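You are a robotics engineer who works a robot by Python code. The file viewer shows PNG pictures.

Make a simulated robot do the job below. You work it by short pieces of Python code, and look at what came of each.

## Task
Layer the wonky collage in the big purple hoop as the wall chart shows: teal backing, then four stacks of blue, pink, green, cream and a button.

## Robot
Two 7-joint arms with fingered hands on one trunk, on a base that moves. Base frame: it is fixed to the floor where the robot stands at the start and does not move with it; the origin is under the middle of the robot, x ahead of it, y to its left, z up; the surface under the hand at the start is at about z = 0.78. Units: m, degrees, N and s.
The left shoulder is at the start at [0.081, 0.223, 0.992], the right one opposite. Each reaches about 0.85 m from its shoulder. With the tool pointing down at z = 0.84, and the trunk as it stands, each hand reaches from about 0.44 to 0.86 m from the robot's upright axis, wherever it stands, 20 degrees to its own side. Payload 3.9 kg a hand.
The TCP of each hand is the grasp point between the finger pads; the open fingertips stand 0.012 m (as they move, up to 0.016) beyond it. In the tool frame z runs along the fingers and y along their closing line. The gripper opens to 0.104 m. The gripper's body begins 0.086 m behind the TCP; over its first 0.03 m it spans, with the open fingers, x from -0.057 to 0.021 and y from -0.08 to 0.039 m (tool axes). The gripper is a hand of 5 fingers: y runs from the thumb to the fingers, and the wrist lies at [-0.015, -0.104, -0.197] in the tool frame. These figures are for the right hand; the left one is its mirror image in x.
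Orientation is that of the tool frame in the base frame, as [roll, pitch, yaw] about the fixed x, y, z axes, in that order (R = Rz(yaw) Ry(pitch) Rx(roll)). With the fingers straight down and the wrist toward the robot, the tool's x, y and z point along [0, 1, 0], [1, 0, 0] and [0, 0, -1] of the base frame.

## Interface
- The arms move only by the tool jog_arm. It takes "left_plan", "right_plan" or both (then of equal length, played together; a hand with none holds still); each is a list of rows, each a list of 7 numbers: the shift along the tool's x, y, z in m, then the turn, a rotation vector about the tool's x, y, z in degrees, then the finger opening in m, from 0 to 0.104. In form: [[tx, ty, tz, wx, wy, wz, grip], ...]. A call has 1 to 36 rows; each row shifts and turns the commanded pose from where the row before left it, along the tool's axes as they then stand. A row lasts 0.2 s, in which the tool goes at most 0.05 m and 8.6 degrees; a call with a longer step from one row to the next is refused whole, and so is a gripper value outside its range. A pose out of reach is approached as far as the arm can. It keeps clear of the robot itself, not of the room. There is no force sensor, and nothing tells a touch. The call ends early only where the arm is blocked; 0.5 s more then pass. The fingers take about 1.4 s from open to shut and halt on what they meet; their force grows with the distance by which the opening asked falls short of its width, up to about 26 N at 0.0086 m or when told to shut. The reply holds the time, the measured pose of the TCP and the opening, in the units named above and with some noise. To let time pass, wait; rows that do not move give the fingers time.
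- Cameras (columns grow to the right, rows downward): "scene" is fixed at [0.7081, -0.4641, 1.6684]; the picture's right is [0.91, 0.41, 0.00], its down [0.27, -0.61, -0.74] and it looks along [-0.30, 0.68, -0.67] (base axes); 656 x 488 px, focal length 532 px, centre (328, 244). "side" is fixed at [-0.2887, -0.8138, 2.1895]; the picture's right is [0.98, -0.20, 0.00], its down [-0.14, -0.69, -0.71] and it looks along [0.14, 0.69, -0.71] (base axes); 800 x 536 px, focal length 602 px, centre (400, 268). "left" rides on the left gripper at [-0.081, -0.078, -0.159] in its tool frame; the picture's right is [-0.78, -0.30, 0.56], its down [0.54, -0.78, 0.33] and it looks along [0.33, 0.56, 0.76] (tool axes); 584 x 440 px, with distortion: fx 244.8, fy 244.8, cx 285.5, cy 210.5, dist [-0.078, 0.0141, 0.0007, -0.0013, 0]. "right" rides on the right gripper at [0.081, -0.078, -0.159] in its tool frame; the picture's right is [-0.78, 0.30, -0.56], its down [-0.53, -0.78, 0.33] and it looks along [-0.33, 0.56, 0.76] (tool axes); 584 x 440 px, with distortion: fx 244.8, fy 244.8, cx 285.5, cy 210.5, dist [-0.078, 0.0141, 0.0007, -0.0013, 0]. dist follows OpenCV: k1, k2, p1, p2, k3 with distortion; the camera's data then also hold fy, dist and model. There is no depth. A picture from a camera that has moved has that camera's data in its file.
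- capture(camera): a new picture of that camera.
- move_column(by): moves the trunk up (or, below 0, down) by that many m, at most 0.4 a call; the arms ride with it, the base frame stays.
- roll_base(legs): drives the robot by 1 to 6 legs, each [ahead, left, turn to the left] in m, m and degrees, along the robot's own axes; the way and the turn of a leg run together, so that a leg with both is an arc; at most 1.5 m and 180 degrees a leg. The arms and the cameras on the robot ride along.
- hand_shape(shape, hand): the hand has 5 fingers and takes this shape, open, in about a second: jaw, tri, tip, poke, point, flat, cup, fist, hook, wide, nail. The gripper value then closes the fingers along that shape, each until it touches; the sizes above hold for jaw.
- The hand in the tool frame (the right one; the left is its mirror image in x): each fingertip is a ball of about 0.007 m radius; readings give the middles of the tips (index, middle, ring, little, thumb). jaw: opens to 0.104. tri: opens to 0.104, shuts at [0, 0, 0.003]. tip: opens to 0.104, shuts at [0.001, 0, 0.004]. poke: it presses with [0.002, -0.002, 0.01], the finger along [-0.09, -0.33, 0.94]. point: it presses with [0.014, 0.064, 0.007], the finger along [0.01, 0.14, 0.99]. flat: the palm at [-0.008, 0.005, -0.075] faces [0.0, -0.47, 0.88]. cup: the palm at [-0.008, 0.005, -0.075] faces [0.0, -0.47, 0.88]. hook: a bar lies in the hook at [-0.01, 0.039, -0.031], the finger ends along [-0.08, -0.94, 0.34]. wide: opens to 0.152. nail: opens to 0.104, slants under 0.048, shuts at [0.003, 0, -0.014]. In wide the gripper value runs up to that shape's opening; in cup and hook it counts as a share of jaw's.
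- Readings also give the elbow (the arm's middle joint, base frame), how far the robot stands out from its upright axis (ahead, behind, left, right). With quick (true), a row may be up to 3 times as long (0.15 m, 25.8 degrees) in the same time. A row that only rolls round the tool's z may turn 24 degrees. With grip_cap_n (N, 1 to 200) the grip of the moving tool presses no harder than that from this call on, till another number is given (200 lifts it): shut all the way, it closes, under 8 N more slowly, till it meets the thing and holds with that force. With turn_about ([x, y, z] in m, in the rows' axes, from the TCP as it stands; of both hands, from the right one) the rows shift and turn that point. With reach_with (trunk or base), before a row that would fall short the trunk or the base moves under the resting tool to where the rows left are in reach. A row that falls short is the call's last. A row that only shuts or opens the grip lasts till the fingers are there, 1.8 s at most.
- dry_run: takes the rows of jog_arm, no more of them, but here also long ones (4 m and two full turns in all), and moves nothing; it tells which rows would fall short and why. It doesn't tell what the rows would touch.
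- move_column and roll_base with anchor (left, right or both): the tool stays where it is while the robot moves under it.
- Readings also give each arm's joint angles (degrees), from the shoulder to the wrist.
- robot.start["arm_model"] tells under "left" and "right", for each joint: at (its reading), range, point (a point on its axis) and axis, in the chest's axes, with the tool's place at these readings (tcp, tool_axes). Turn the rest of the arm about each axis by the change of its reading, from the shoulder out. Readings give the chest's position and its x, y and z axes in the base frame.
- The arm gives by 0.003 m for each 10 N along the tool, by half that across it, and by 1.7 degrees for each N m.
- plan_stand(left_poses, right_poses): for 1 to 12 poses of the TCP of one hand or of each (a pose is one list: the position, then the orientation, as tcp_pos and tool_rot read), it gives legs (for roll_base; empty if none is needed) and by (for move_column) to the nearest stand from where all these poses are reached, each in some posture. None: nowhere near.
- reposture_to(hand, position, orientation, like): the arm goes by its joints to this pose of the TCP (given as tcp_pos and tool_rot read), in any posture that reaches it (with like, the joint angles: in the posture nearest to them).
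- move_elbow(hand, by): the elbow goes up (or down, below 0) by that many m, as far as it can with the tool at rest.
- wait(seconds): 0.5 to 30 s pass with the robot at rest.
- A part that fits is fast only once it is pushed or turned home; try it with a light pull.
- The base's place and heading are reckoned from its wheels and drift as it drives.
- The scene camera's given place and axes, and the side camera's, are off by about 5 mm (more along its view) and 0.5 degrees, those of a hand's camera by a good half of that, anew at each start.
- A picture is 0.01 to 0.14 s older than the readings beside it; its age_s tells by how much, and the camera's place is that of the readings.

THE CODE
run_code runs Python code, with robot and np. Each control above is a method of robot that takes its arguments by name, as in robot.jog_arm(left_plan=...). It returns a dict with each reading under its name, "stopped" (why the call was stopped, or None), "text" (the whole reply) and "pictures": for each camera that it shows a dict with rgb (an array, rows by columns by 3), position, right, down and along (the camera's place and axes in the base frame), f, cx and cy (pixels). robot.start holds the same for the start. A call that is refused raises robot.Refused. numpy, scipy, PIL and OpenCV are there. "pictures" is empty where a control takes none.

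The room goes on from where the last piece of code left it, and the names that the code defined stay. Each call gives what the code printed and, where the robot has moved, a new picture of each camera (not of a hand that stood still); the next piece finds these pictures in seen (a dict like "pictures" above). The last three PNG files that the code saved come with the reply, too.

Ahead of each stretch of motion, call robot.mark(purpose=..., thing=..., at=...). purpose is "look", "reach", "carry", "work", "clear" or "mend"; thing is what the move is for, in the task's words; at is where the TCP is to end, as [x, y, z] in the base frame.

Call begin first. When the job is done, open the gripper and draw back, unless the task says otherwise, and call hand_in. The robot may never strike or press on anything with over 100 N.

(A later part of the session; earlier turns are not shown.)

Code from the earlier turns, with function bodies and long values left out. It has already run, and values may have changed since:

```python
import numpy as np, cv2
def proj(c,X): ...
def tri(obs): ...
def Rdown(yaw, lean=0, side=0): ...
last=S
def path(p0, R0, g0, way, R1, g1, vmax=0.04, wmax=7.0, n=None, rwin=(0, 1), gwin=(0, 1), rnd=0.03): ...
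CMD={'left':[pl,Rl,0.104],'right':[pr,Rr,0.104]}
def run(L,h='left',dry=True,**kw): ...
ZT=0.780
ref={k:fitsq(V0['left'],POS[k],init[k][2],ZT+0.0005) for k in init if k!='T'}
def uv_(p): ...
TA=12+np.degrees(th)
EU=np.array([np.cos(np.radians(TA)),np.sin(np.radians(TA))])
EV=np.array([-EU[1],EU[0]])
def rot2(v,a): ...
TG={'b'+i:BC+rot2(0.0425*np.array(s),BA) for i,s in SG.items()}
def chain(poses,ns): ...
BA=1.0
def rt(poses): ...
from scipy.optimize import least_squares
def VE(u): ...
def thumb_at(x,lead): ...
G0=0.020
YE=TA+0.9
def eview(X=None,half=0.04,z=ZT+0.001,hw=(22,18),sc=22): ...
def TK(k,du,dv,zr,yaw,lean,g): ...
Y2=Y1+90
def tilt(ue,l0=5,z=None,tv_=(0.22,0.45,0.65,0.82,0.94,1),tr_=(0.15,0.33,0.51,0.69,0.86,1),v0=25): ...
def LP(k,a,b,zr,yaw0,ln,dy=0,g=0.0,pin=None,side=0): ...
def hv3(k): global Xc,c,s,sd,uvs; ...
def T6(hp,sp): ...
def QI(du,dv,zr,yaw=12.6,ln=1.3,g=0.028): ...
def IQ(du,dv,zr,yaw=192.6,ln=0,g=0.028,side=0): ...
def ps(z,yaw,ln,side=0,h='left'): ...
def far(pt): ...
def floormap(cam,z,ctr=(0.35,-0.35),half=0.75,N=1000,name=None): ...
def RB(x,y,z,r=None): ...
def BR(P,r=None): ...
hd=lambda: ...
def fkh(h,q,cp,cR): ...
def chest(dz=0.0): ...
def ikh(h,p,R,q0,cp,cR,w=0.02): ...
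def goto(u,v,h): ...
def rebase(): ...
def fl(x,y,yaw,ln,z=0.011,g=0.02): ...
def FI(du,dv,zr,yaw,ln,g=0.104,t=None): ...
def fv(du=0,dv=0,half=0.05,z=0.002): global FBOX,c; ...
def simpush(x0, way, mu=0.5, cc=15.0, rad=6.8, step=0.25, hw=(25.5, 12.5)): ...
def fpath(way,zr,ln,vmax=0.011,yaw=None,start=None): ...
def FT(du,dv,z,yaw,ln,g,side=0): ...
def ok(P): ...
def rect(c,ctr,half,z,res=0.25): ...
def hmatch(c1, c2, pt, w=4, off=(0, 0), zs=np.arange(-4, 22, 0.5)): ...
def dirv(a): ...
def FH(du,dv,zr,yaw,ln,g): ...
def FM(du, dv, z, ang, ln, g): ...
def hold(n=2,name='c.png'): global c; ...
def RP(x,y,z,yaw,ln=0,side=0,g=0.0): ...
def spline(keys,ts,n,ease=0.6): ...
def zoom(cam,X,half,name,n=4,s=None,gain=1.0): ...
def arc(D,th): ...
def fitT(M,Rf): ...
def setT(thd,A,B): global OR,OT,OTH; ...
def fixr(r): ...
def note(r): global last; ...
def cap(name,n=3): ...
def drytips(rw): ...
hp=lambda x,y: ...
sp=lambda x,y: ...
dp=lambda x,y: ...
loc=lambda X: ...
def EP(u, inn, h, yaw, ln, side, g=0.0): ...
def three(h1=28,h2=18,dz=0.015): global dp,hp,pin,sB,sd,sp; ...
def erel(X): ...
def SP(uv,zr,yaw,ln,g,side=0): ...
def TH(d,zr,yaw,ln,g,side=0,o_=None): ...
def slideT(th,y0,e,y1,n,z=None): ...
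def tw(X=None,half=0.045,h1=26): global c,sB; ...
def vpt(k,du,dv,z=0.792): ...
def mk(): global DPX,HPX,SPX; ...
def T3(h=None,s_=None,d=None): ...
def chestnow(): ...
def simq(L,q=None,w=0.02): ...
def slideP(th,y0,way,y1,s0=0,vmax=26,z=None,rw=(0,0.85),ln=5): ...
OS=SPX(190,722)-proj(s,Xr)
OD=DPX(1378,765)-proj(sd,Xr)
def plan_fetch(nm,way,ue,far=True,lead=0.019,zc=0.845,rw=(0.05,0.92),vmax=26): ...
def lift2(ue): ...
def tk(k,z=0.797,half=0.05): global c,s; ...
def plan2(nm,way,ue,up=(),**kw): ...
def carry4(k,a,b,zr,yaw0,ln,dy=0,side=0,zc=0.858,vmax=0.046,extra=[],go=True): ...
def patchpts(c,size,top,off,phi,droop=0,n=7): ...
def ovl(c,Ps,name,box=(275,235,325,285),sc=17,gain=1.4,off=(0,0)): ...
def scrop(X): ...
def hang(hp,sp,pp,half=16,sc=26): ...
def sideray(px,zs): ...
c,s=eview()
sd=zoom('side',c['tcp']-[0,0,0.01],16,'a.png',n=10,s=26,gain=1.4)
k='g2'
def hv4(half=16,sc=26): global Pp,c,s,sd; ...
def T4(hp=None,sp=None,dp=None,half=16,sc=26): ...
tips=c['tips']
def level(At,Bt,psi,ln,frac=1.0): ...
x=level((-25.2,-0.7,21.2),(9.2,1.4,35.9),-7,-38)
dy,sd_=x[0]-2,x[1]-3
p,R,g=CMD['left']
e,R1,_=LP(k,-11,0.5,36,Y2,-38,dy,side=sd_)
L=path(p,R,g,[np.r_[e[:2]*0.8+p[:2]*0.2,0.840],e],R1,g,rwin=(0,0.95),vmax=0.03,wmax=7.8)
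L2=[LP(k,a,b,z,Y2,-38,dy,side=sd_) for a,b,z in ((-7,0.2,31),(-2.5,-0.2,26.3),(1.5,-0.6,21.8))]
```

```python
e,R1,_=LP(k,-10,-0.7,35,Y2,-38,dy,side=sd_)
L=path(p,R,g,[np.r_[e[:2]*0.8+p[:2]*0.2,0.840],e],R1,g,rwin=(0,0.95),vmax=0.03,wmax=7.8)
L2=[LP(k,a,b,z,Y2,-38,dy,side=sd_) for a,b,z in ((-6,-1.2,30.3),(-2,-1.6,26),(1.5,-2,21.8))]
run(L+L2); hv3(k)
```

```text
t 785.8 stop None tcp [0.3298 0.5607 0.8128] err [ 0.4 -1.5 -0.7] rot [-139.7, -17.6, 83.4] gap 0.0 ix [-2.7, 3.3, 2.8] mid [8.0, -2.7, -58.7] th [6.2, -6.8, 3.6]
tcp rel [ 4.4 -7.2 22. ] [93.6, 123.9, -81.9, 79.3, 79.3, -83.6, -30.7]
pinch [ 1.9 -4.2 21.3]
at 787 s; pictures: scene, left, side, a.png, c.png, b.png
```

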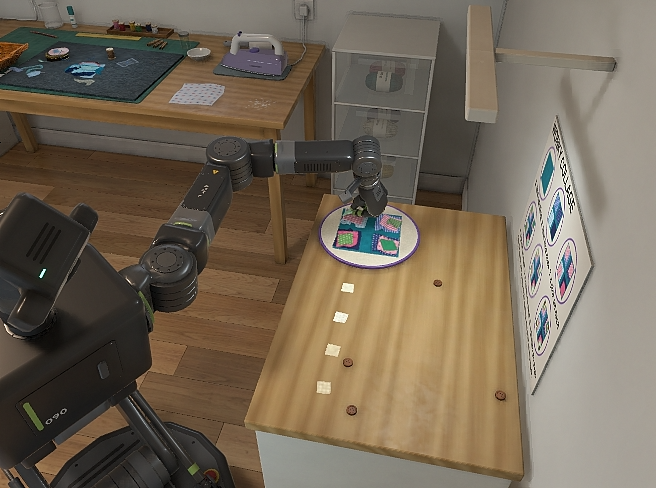

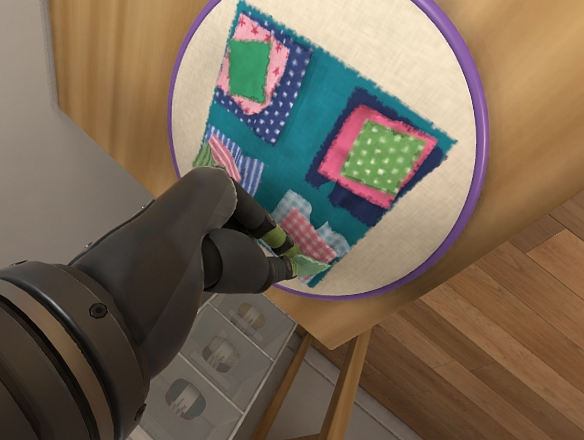

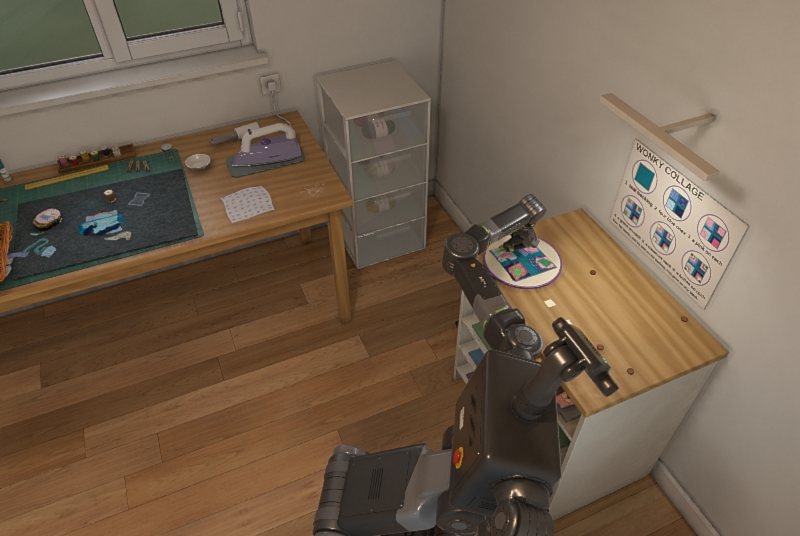

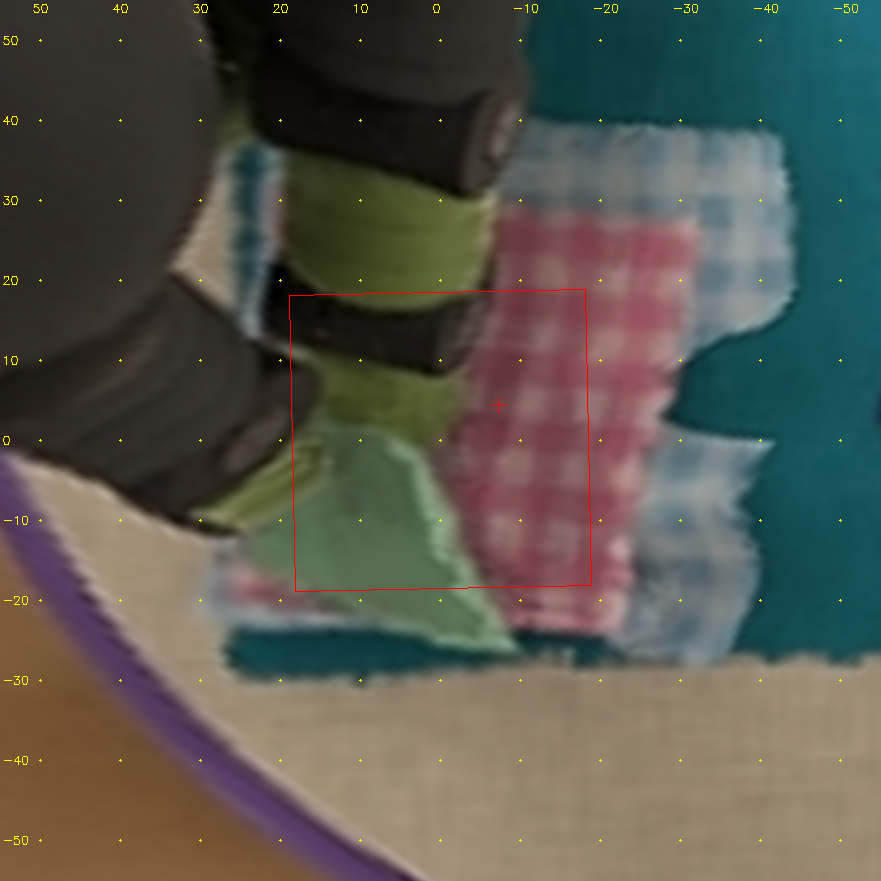

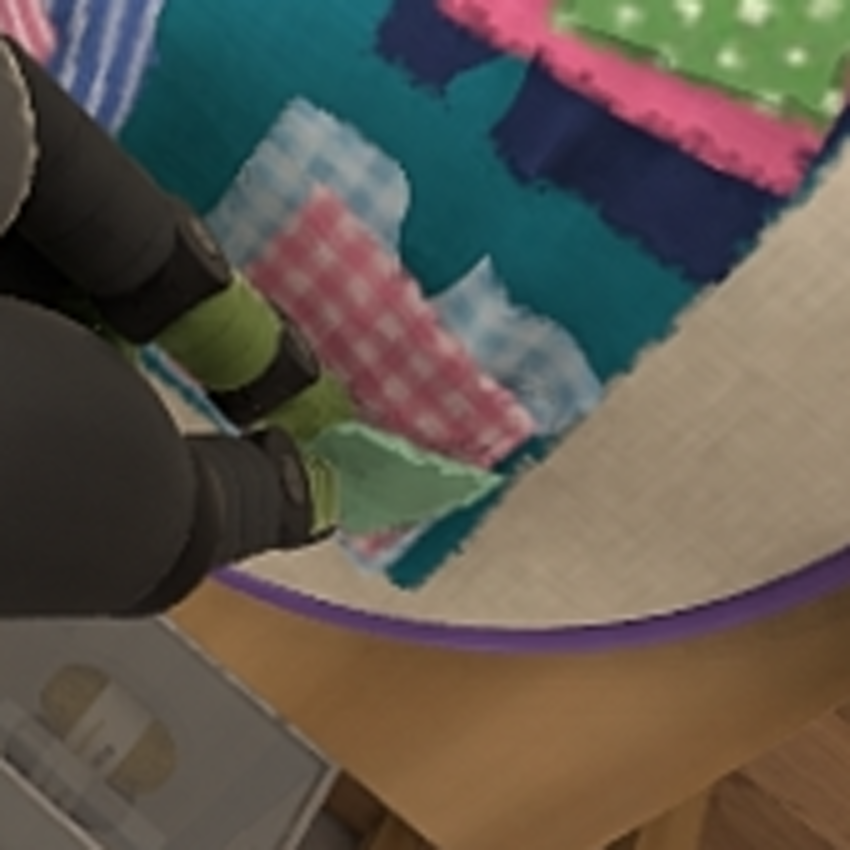

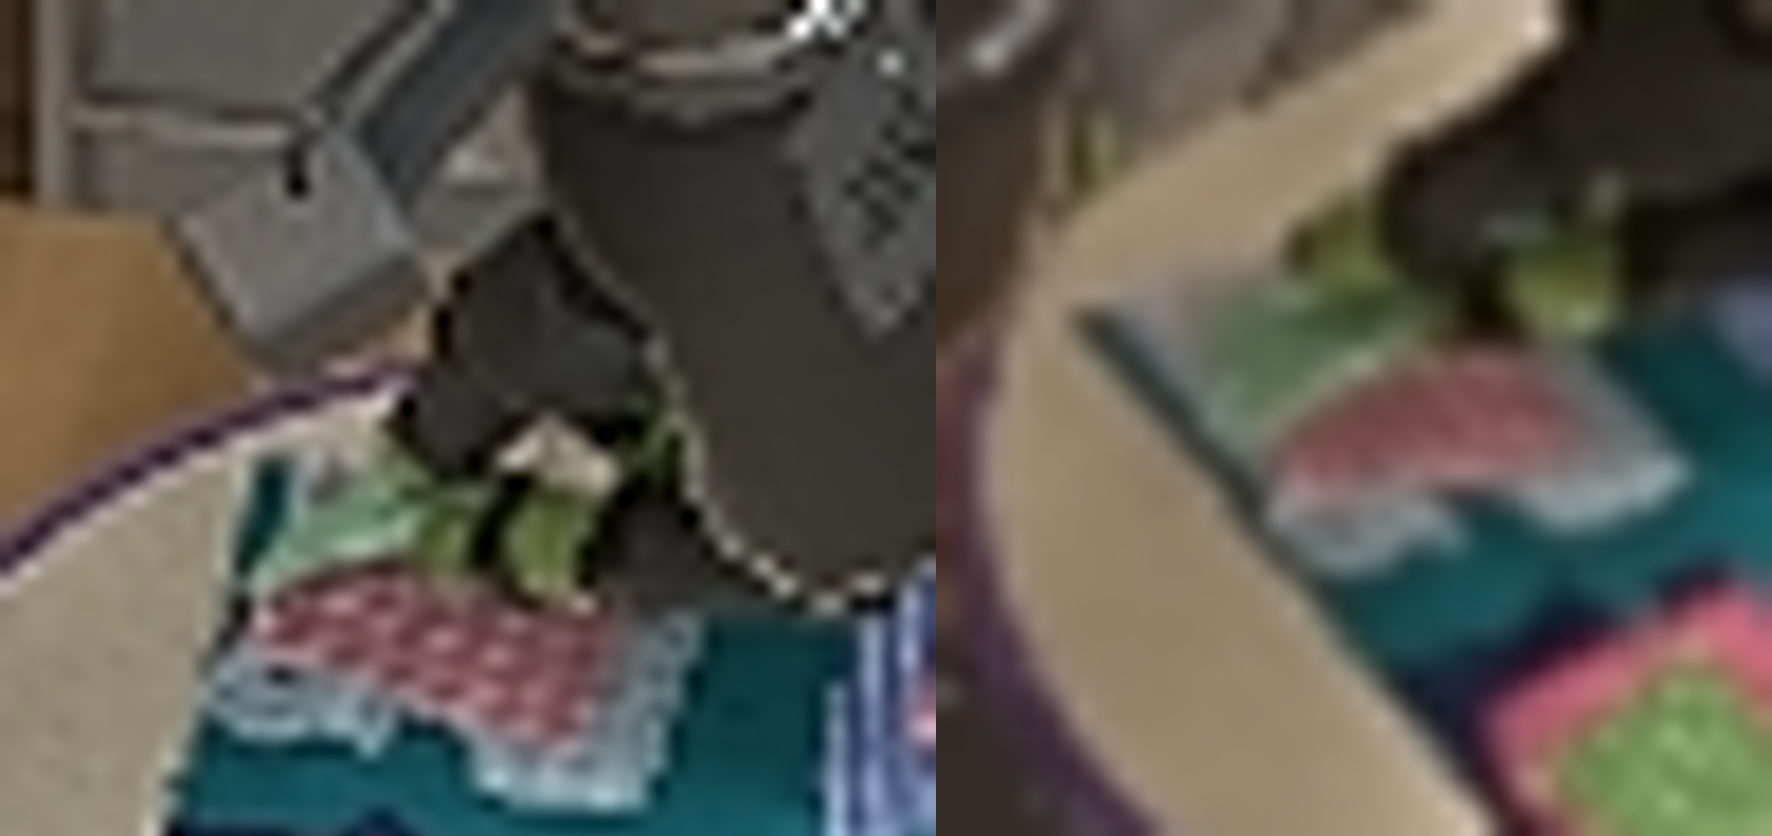

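```python
run([LP(k,a,b,z,Y2,-38,dy+d_,side=sd_) for a,b,z,d_ in ((3,-2.7,21.5,5),(4.5,-3.3,21.2,10))])
robot.mark(purpose='clear',thing='green patch on stack 2',at=[float(v) for v in LP(k,22,-12,48,Y2,-30,5,0.02,side=14)[0]])
L=[LP(k,a,b,z,Y2,ln,dy+10,g,side=s_) for a,b,z,ln,g,s_ in ((4.5,-3.3,22.2,-38,0.008,sd_),(4.5,-3,24.7,-38,0.016,sd_),(5,-2.5,27.7,-38,0.023,sd_),(10,-2,29.5,-38,0.023,sd_),(16,-3,36,-35,0.022,sd_-3),(22,-11,48,-30,0.02,14))]
run(L); tk(k,z=0.796)
```

```text
t 788.2 stop None tcp [0.3342 0.5614 0.8121] err [ 1.2 -0.8 -0.8] rot [-139.9, -17.4, 93.5] gap 0.0 ix [-2.7, 3.3, 2.8] mid [8.0, -2.7, -58.7] th [6.2, -6.8, 3.6]
t 791.1 stop None tcp [0.3519 0.5586 0.8398] err [ 0.1 -0.3 -0.6] rot [-149.3, -11.8, 100.5] gap 0.0204 ix [-0.1, 15.7, 4.3] mid [9.2, -3.8, -46.5] th [0.2, -17.6, 3.4]
tcp rel [ 25.8 -13.3  49.3]
tip 4 [  8.9 -14.   48.3]
tip 0 [ 37.2 -11.3  30.8]
at 791 s; pictures: scene, left, side, a.png, b.png
```

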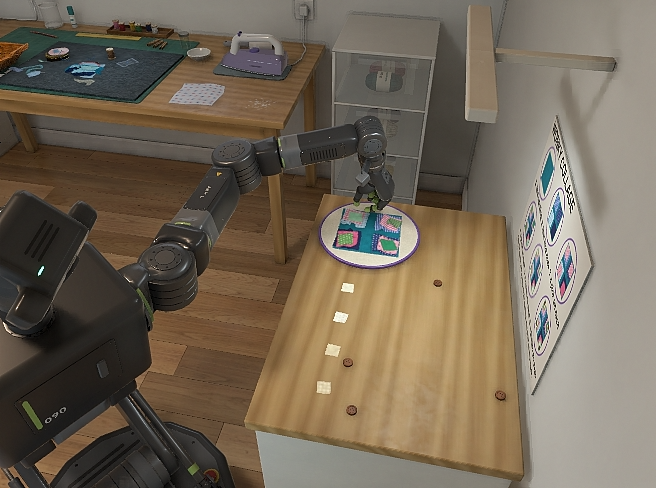

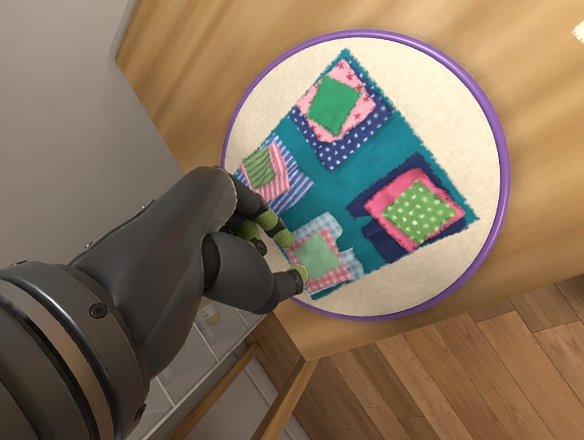

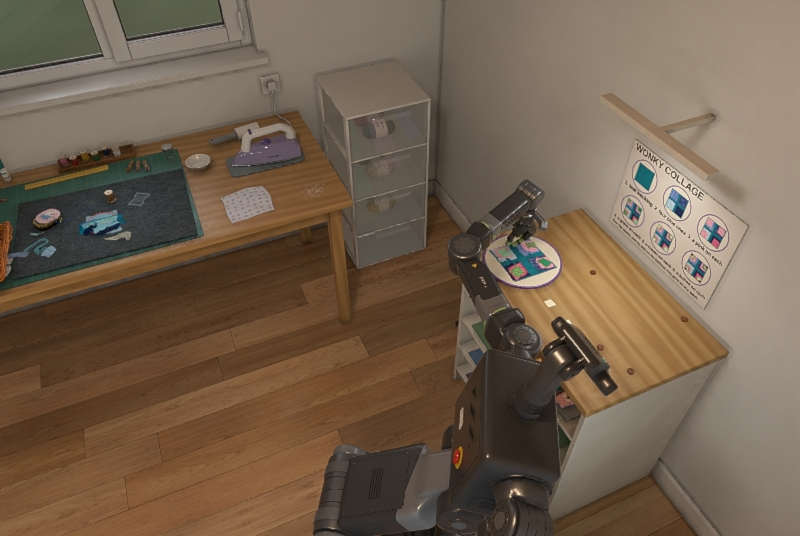

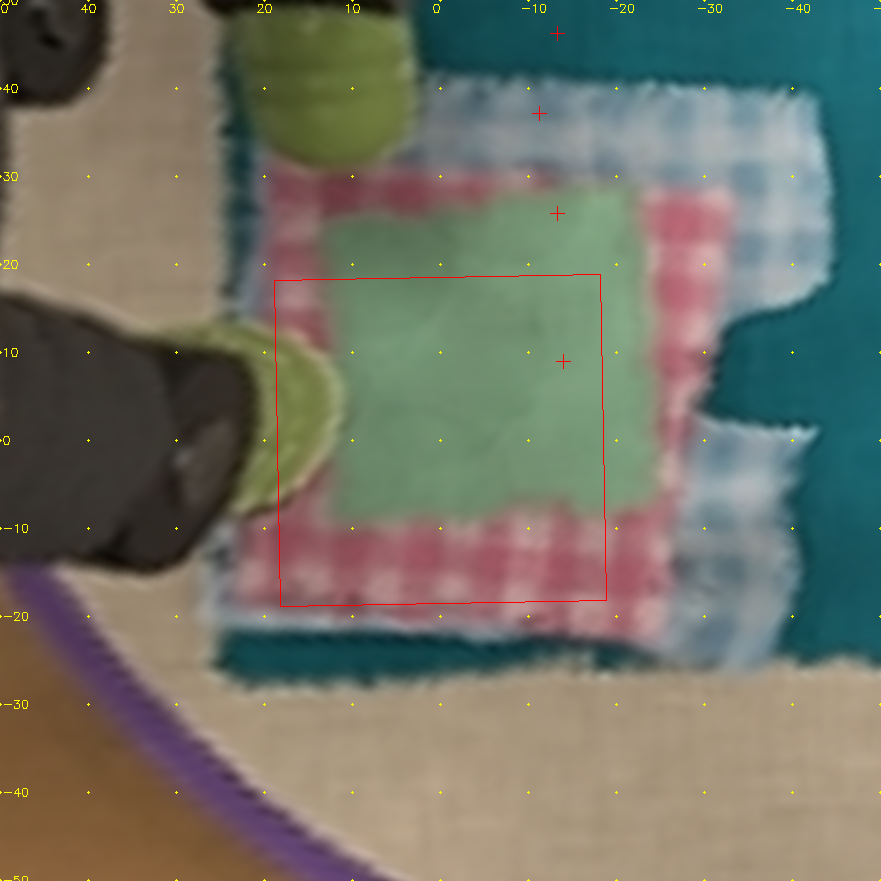

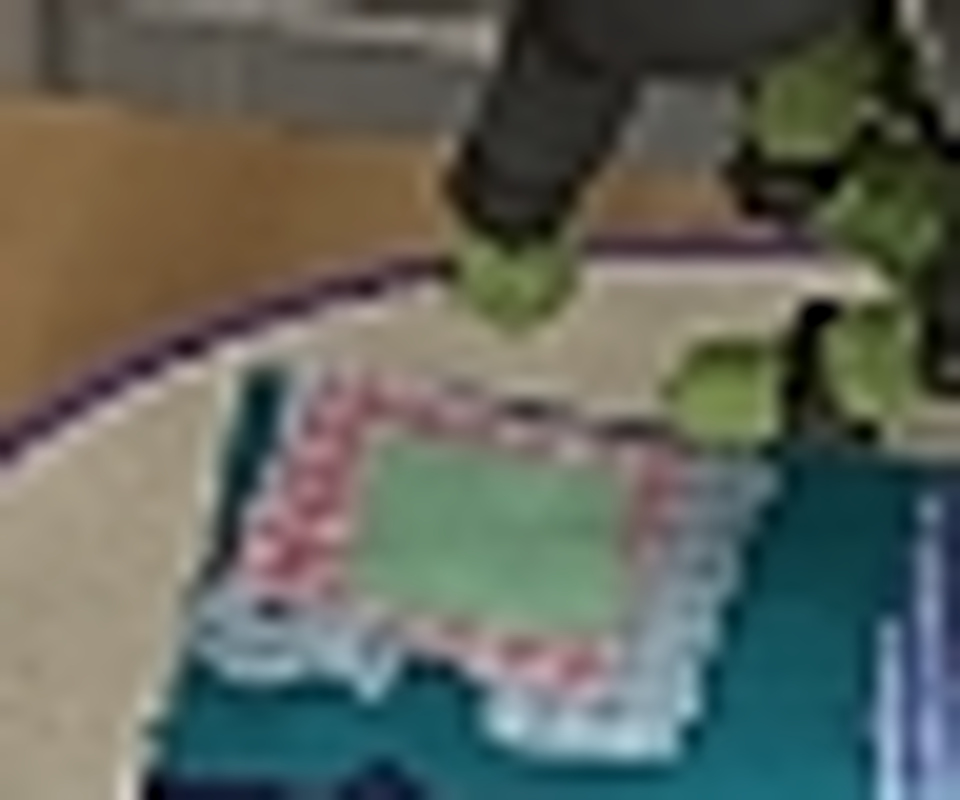

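```python
robot.mark(purpose='work',thing='stroke the green patch on stack 2 toward the outer corner',at=[float(v) for v in TK(k,-10,1.5,5,100,7,0.02)[0]])
L=chain([TK(k,-1,-4,14,100,7,0.02)],[6])+[TK(k,-1,-4,8.5,100,7,0.02),TK(k,-1,-4,5.6,100,7,0.02)]
print(simq(L+[TK(k,-10,1.5,5,100,7,0.02)])[-2:])
run(L); tk(k,z=0.796)
```

```text
[(array([125., 138., -82.,  75.,  96., -72., -40.]), np.float64(0.0), (97, 45), np.float64(0.913)), (array([125., 139., -81.,  74.,  97., -73., -41.]), np.float64(0.0), (95, 48), np.float64(0.913))]
t 793.1 stop None tcp [0.3414 0.5625 0.8067] err [ 0.1 -2.7 -2. ] rot [173.0, 0.0, 100.1] gap 0.0205 ix [0.3, 17.2, 3.8] mid [9.2, -3.8, -46.5] th [0.2, -17.6, 3.4]
tcp rel [15.1 -6.9 16.1]
tip 4 [-1.9 -6.2  3.6]
tip 0 [32.7 -7.1  7.5]
at 793 s; pictures: scene, left, side, a.png, b.png
```

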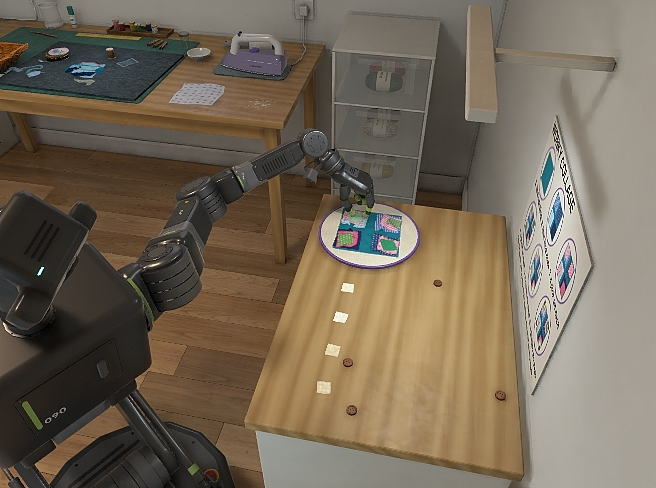

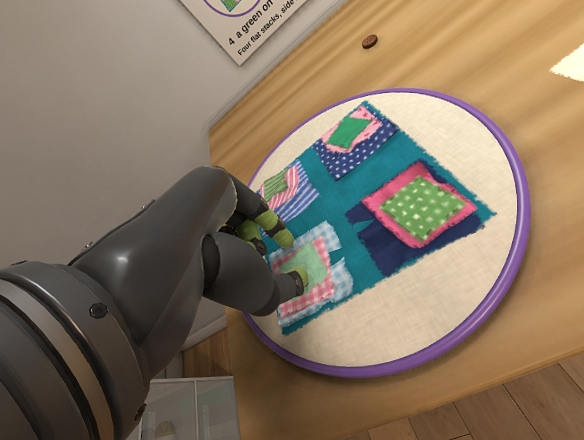

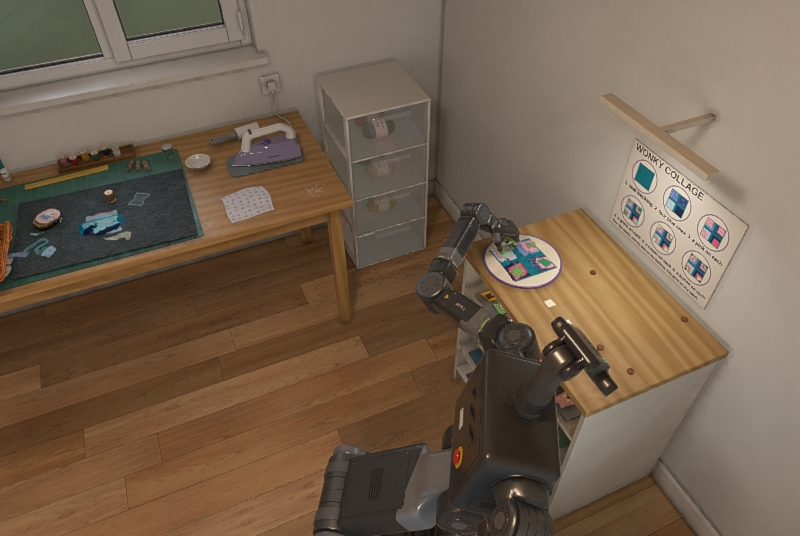

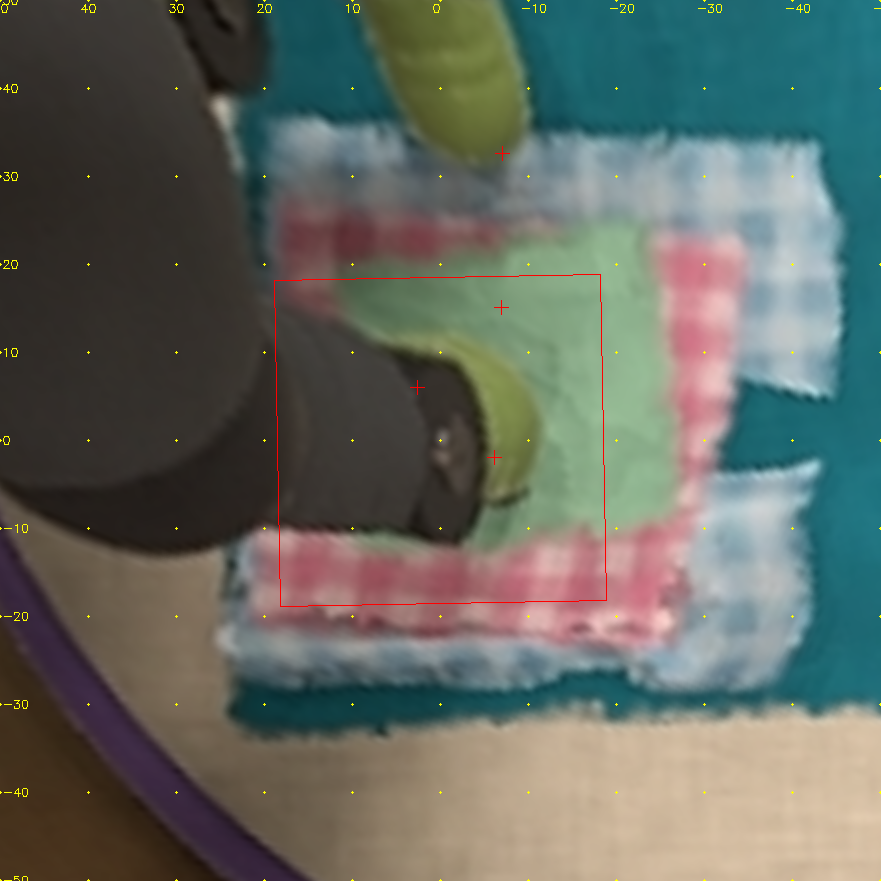

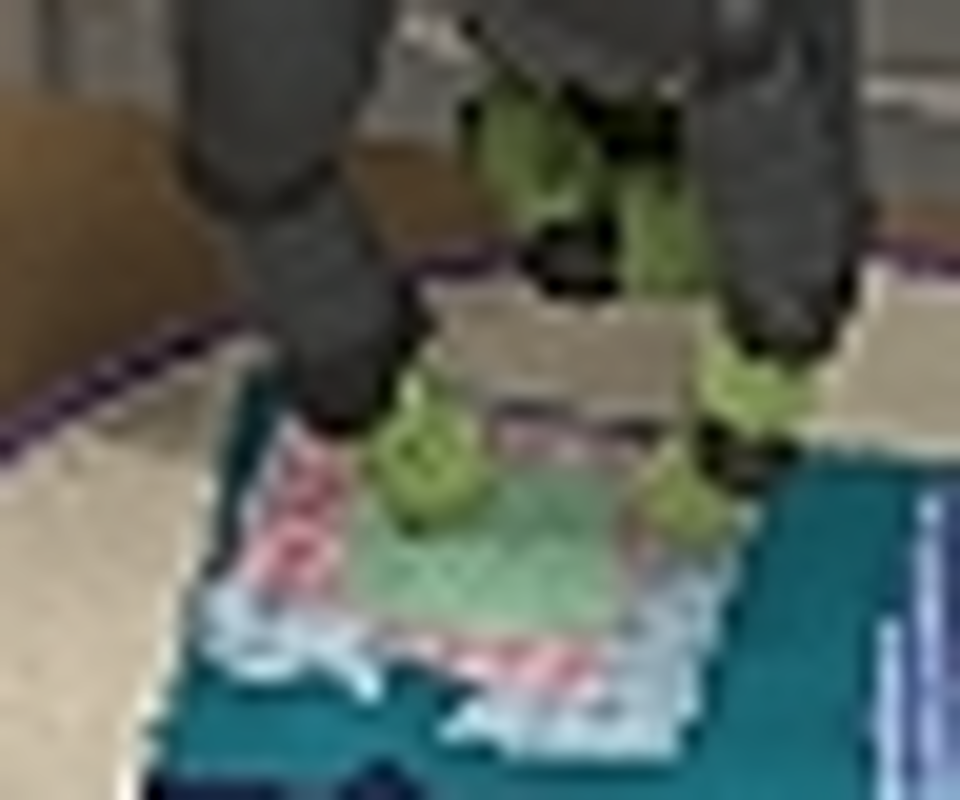

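```python
run([TK(k,-1-8*t,-4+4.5*t,5.7,100,7,0.02) for t in (0.25,0.65,1)]); tk(k,z=0.796)
```

```text
t 794.0 stop None tcp [0.3342 0.5664 0.8072] err [ 1.7 -1.4 -1.6] rot [173.0, 0.0, 100.1] gap 0.0207 ix [0.3, 17.2, 3.8] mid [9.2, -3.8, -46.5] th [0.2, -17.6, 3.4]
tcp rel [ 9.3 -1.5 16.2]
tip 4 [-7.8 -0.8  3.7]
tip 0 [26.8 -1.7  7.5]
at 794 s; pictures: scene, left, side, a.png, b.png
```

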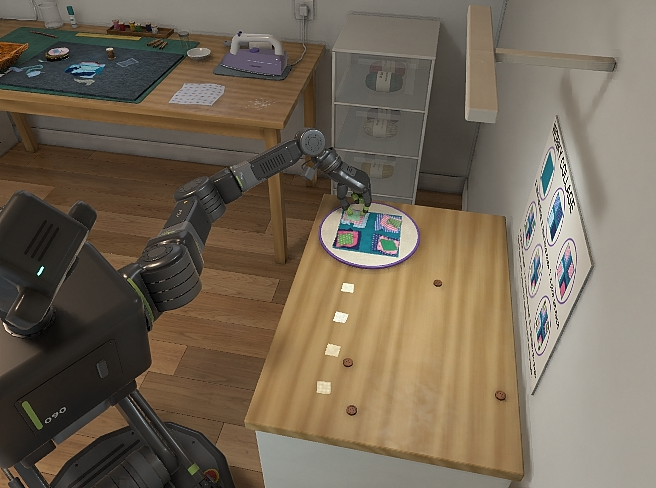

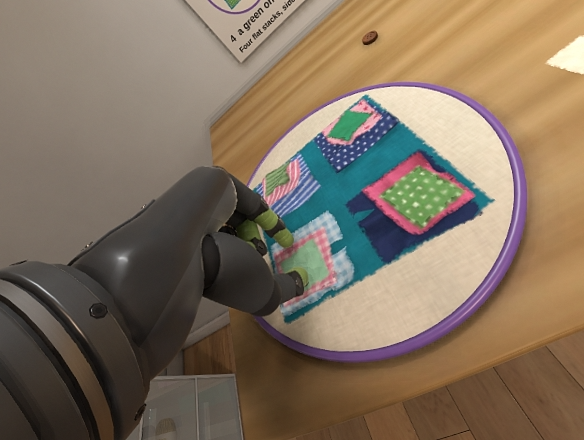

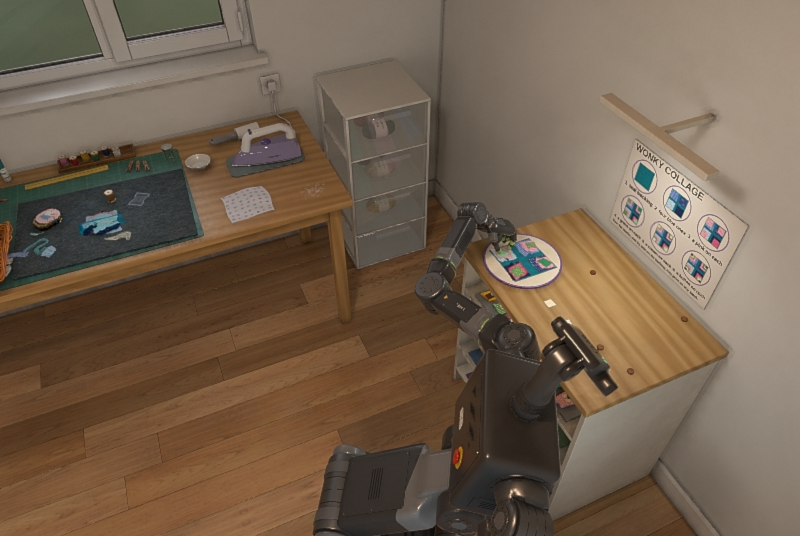

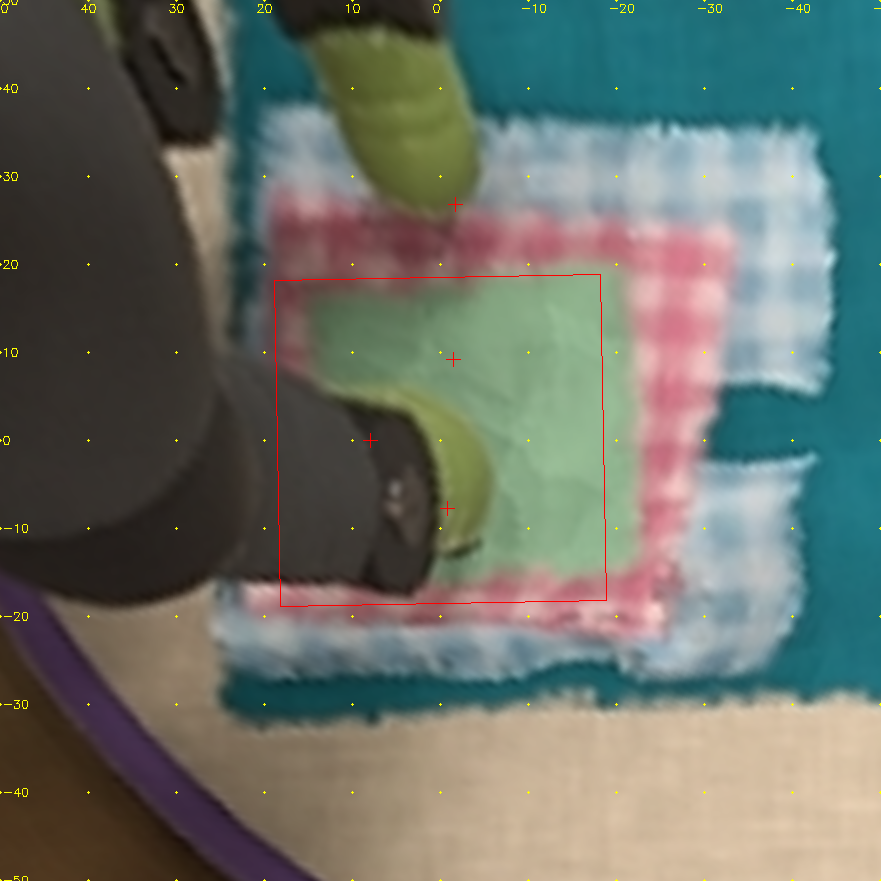

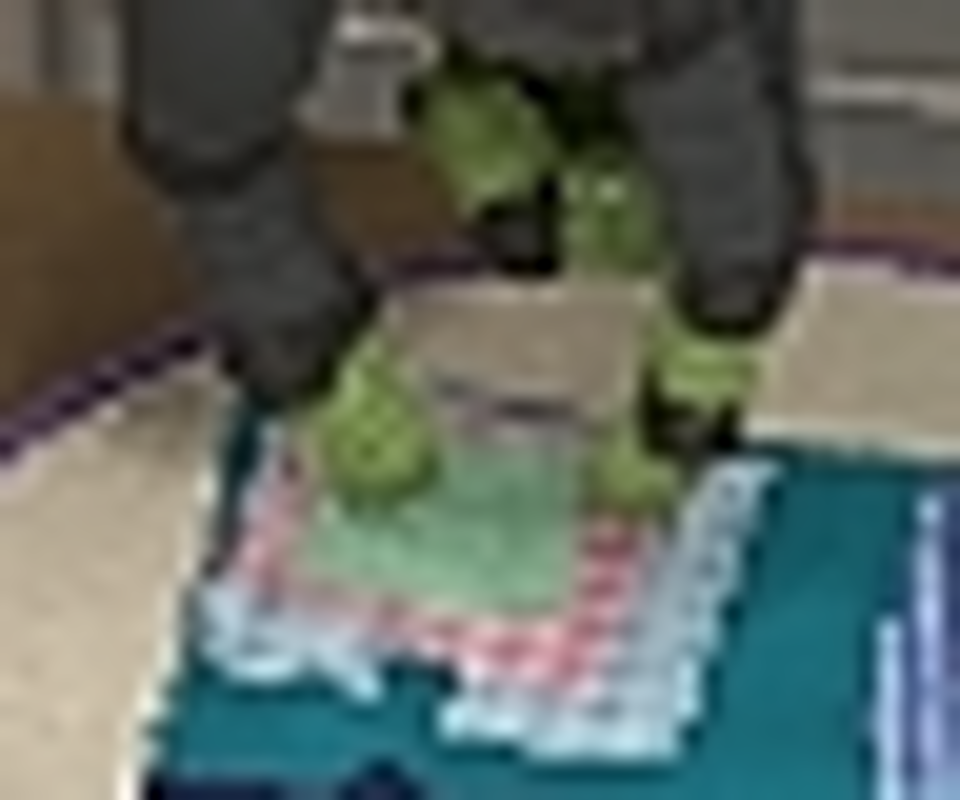

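```python
for nm in ('c1','c2','c3','c4'): print(nm,uv_(ref[nm]),ref[nm][2:].round(4))
def planC(nm,way,ue,far,lead=0.019,s0=0,zc=0.842,rw=(0.05,0.9),vmax=30,up=(),dv=(0,0)):
    x=np.array(ref[nm],float); x[2]+=90 if far else 0; th=thumb_at(x,lead)+dv; p0,R0,g0=up[-1] if len(up) else CMD['left']
    e=TH((0,0),7,x[2],5,G0,s0,o_=th); d=e[0][:2]-p0[:2]; d/=np.linalg.norm(d)
    A=path(p0,R0,g0,[np.r_[p0[:2]+0.05*d,max(zc,p0[2])],np.r_[e[0][:2]-0.025*d,0.825],e[0]],e[1],G0,vmax=0.047,rwin=(0,0.9),wmax=7.8)
    B=[TH((0,0),z,x[2],5,G0,s0,o_=th) for z in (2.5,0.8)]
    C=slideP(th,x[2],list(way)+[(ue,VE(ue)+27)],YE,s0,rw=rw,vmax=vmax)
    return list(up)+A,B,C,tilt(ue,v0=27)
up=[TK(k,-9,0.5,12,100,7,0.02),TK(k,-8,-5,27,99,7,0.02)]
for nm in ('c4','c3','c2','c1'):
  for far,s0 in ((False,0),(False,14),(True,0)):
    A,B,C,D=planC(nm,[],-20,far,s0=s0,up=up); Q=simq(A+B+C+D)
    cc=[q[2] for q in Q]; bad=min([c_[0] for c_ in cc if c_[1]>0] or [999])
    print(nm,far,s0,len(A),len(C),'maxerr',max(q[1] for q in Q),'min radial',bad,'land',Q[len(A)+1][0],Q[len(A)+1][2:], 'min elbow z',min(q[3] for q in Q))
print(Q[-1])
```

```text
c1 [ -18.9 -196.5] [12.9938  0.0262]
c2 [ -18.  -287.3] [7.1046 0.0267]
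c3 [ -16.7 -377. ] [10.0085  0.0272]
c4 [ -15.5 -467.2] [19.8595  0.0263]
c4 False 0 18 4 maxerr 0.0 min radial 91 land [ 124.  107. -109.  129.  108.  -58.  -34.] ((104, 22), np.float64(0.96)) min elbow z 0.908
c4 False 14 18 4 maxerr 0.0 min radial 92 land [ 127.  113. -111.  139.   92.  -53.  -30.] ((106, 12), np.float64(0.944)) min elbow z 0.892
c4 True 0 18 20 maxerr 33.7 min radial 95 land [ 66.  85. -50. 143.  56. -99.  92.] ((61, -88), np.float64(0.975)) min elbow z 0.842
c3 False 0 20 8 maxerr 0.0 min radial 70 land [ 128.  116. -107.  118.  119.  -76.  -60.] ((80, 70), np.float64(0.937)) min elbow z 0.91
c3 False 14 20 8 maxerr 0.0 min radial 71 land [ 132.  125. -107.  127.  110.  -71.  -63.] ((83, 67), np.float64(0.906)) min elbow z 0.889
c3 True 0 15 18 maxerr 24.3 min radial 95 land [ 84. 120. -78. 143.  59. -56.  64.] ((44, -97), np.float64(1.047)) min elbow z 0.868
c2 False 0 20 12 maxerr 0.0 min radial 41 land [ 128.  121. -103.  106.  121.  -91.  -74.] ((51, 93), np.float64(0.926)) min elbow z 0.916
c2 False 14 20 12 maxerr 0.0 min radial 45 land [ 134.  131. -102.  114.  116.  -86.  -80.] ((55, 91), np.float64(0.891)) min elbow z 0.891
c2 True 0 13 18 maxerr 0.0 min radial 95 land [ 125.  139. -100.  140.   64.  -67.   28.] ((89, -58), np.float64(0.904)) min elbow z 0.904
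c1 False 0 19 16 maxerr 0.0 min radial 25 land [128. 124. -98.  92. 120. -99. -82.] ((32, 102), np.float64(0.922)) min elbow z 0.919
c1 False 14 19 16 maxerr 0.0 min radial 33 land [133. 133. -96. 100. 116. -94. -88.] ((40, 99), np.float64(0.89)) min elbow z 0.888
c1 True 0 10 19 maxerr 0.0 min radial 95 land [122. 145. -95. 128.  71. -63.  16.] ((98, -43), np.float64(0.912)) min elbow z 0.912
(array([ 128.,   49., -119.,  116.,  100.,  -79.,    3.]), np.float64(0.0), (106, -13), np.float64(1.076))
at 794 s; pictures: none, as the robot has not moved
```

```python
GY={'1':12,'2':3,'3':-15,'4':22}
for j,d,o_ in (('1',(0.5,-0.5),(-1,-1)),('2',(2.5,-3.5),(-1,1)),('3',(5,-6),(1,1)),('4',(0,3.5),(1,-1))):
    TG['c'+j]=TG['g'+j]+(np.array(d)+np.array(rot2(np.array(o_)*2.0,GY[j])))/1000
print({k_:(v*1000).round(1) for k_,v in TG.items() if k_[0]=='c'})
A,B,C,D=planC('c4',[],-16,False,lead=0.0195,up=up); print(rt(A+B+C+D))
x=ref['c4']; X=np.r_[x[:2],ZT]
robot.mark(purpose='reach',thing='cream patch',at=[float(v) for v in B[-1][0]])
run(A+B); tw(X,half=0.035,h1=18)
```

```text
{'c1': array([-53.5, -50.4]), 'c2': array([-51.6,  52.4]), 'c3': array([61.4, 47.4]), 'c4': array([ 58.1, -47.1])}
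OK
t 798.4 stop None tcp [0.4708 0.0514 0.7935] err [ 0.9 -1.6  1.2] rot [175.0, 0.0, 19.9] gap 0.0198 ix [0.3, 17.2, 3.8] mid [9.2, -3.8, -46.5] th [0.2, -17.6, 3.4]
ctr [ -15.5 -467.2] index [  5.5 -29.6] 4.4 thumb [0.5 4.7] 1.7 cam [-89.9  65.8] 165
at 798 s; pictures: scene, left, side, a.png, b.png
```

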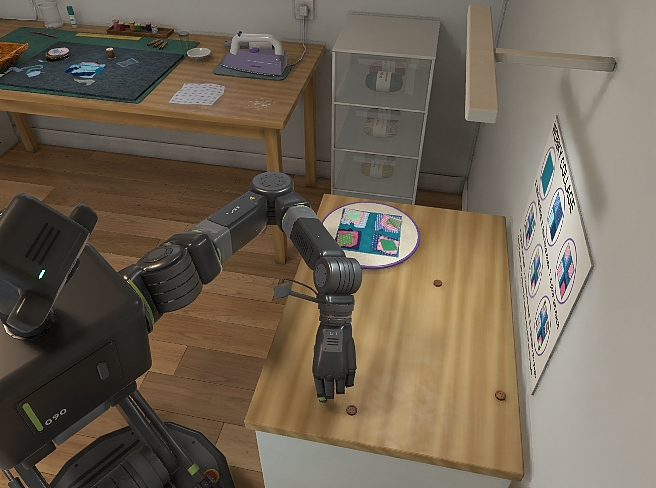

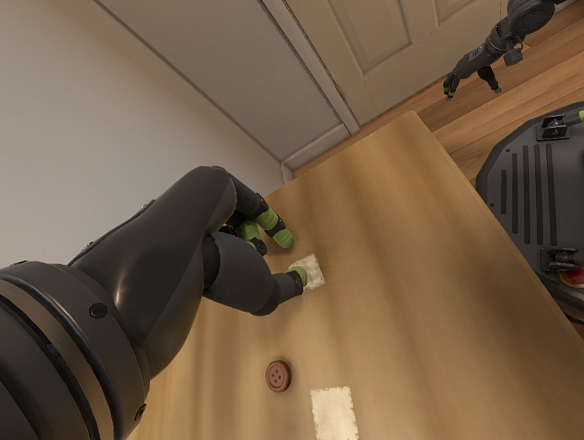

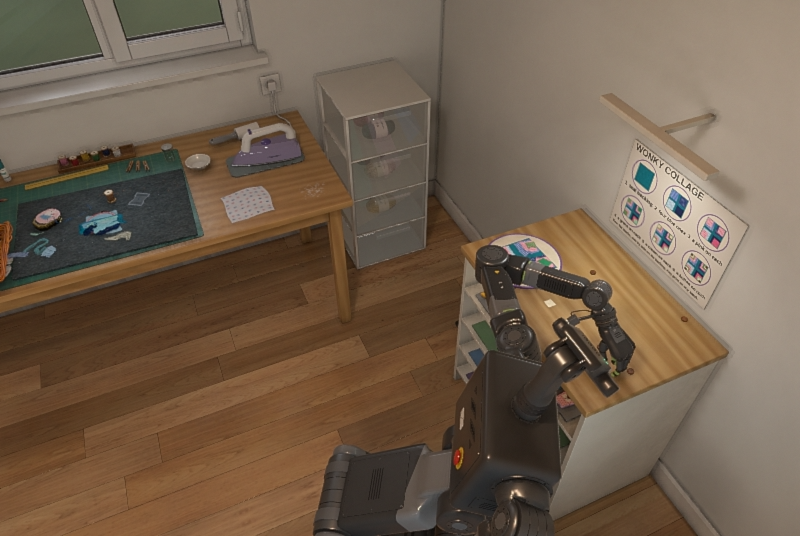

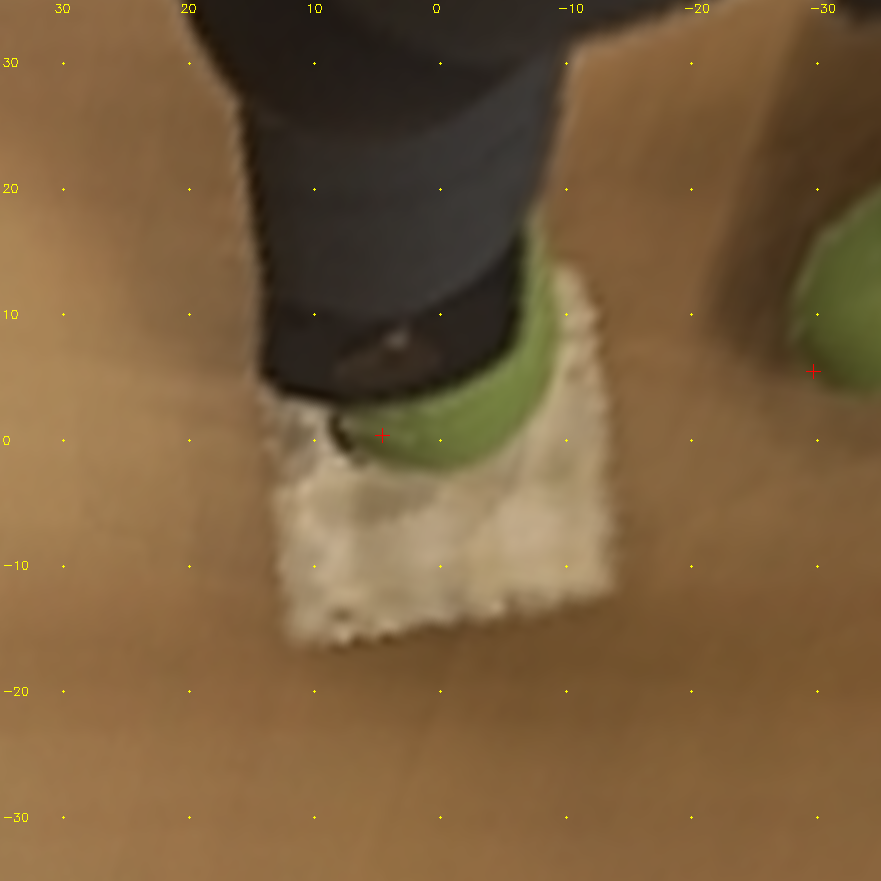

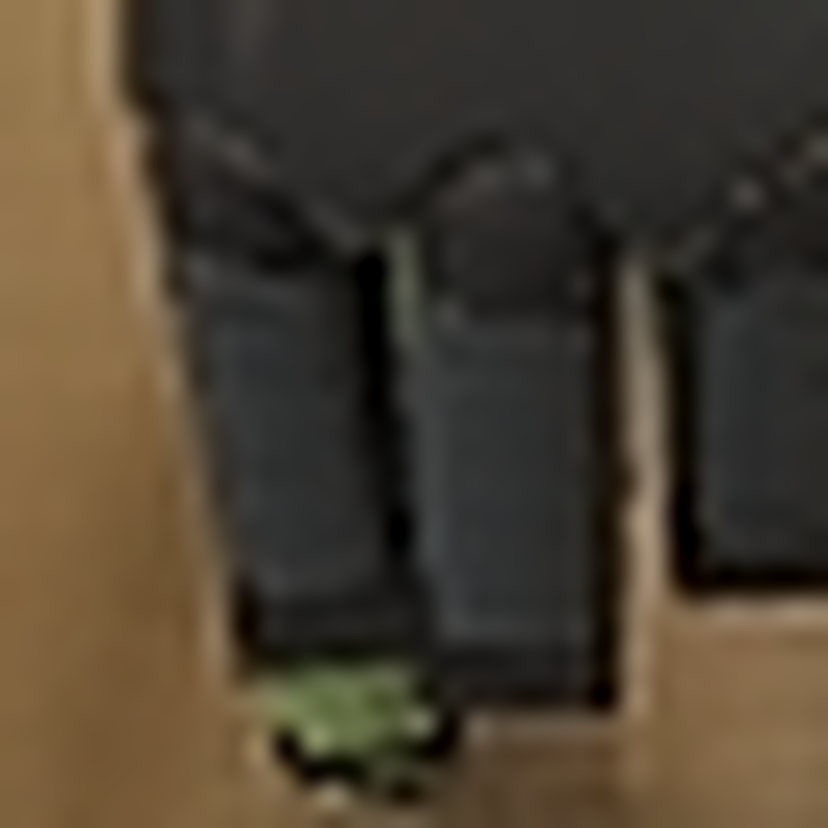

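```python
robot.mark(purpose='reach',thing='cream patch, slid to the table edge to pinch it',at=[float(v) for v in D[-1][0]])
run(C+D); c,s=eview(half=0.035); print(last['left_joint angles'])
```

```text
t 800.9 stop None tcp [ 0.4904 -0.0499  0.7772] err [ 2.  -4.5 -1. ] rot [-137.8, 0.2, 12.4] gap 0.0205 ix [0.3, 17.2, 3.8] mid [9.2, -3.8, -46.5] th [0.1, -18.2, 3.4]
thumb [ -14.7 -566.3] in from edge -1.2 z 7.2 | index [ -14.3 -592.3] -16.8
[127.5, 49.1, -116.7, 116.1, 99.9, -80.6, 3.3]
at 801 s; pictures: scene, left, side, a.png, b.png
```

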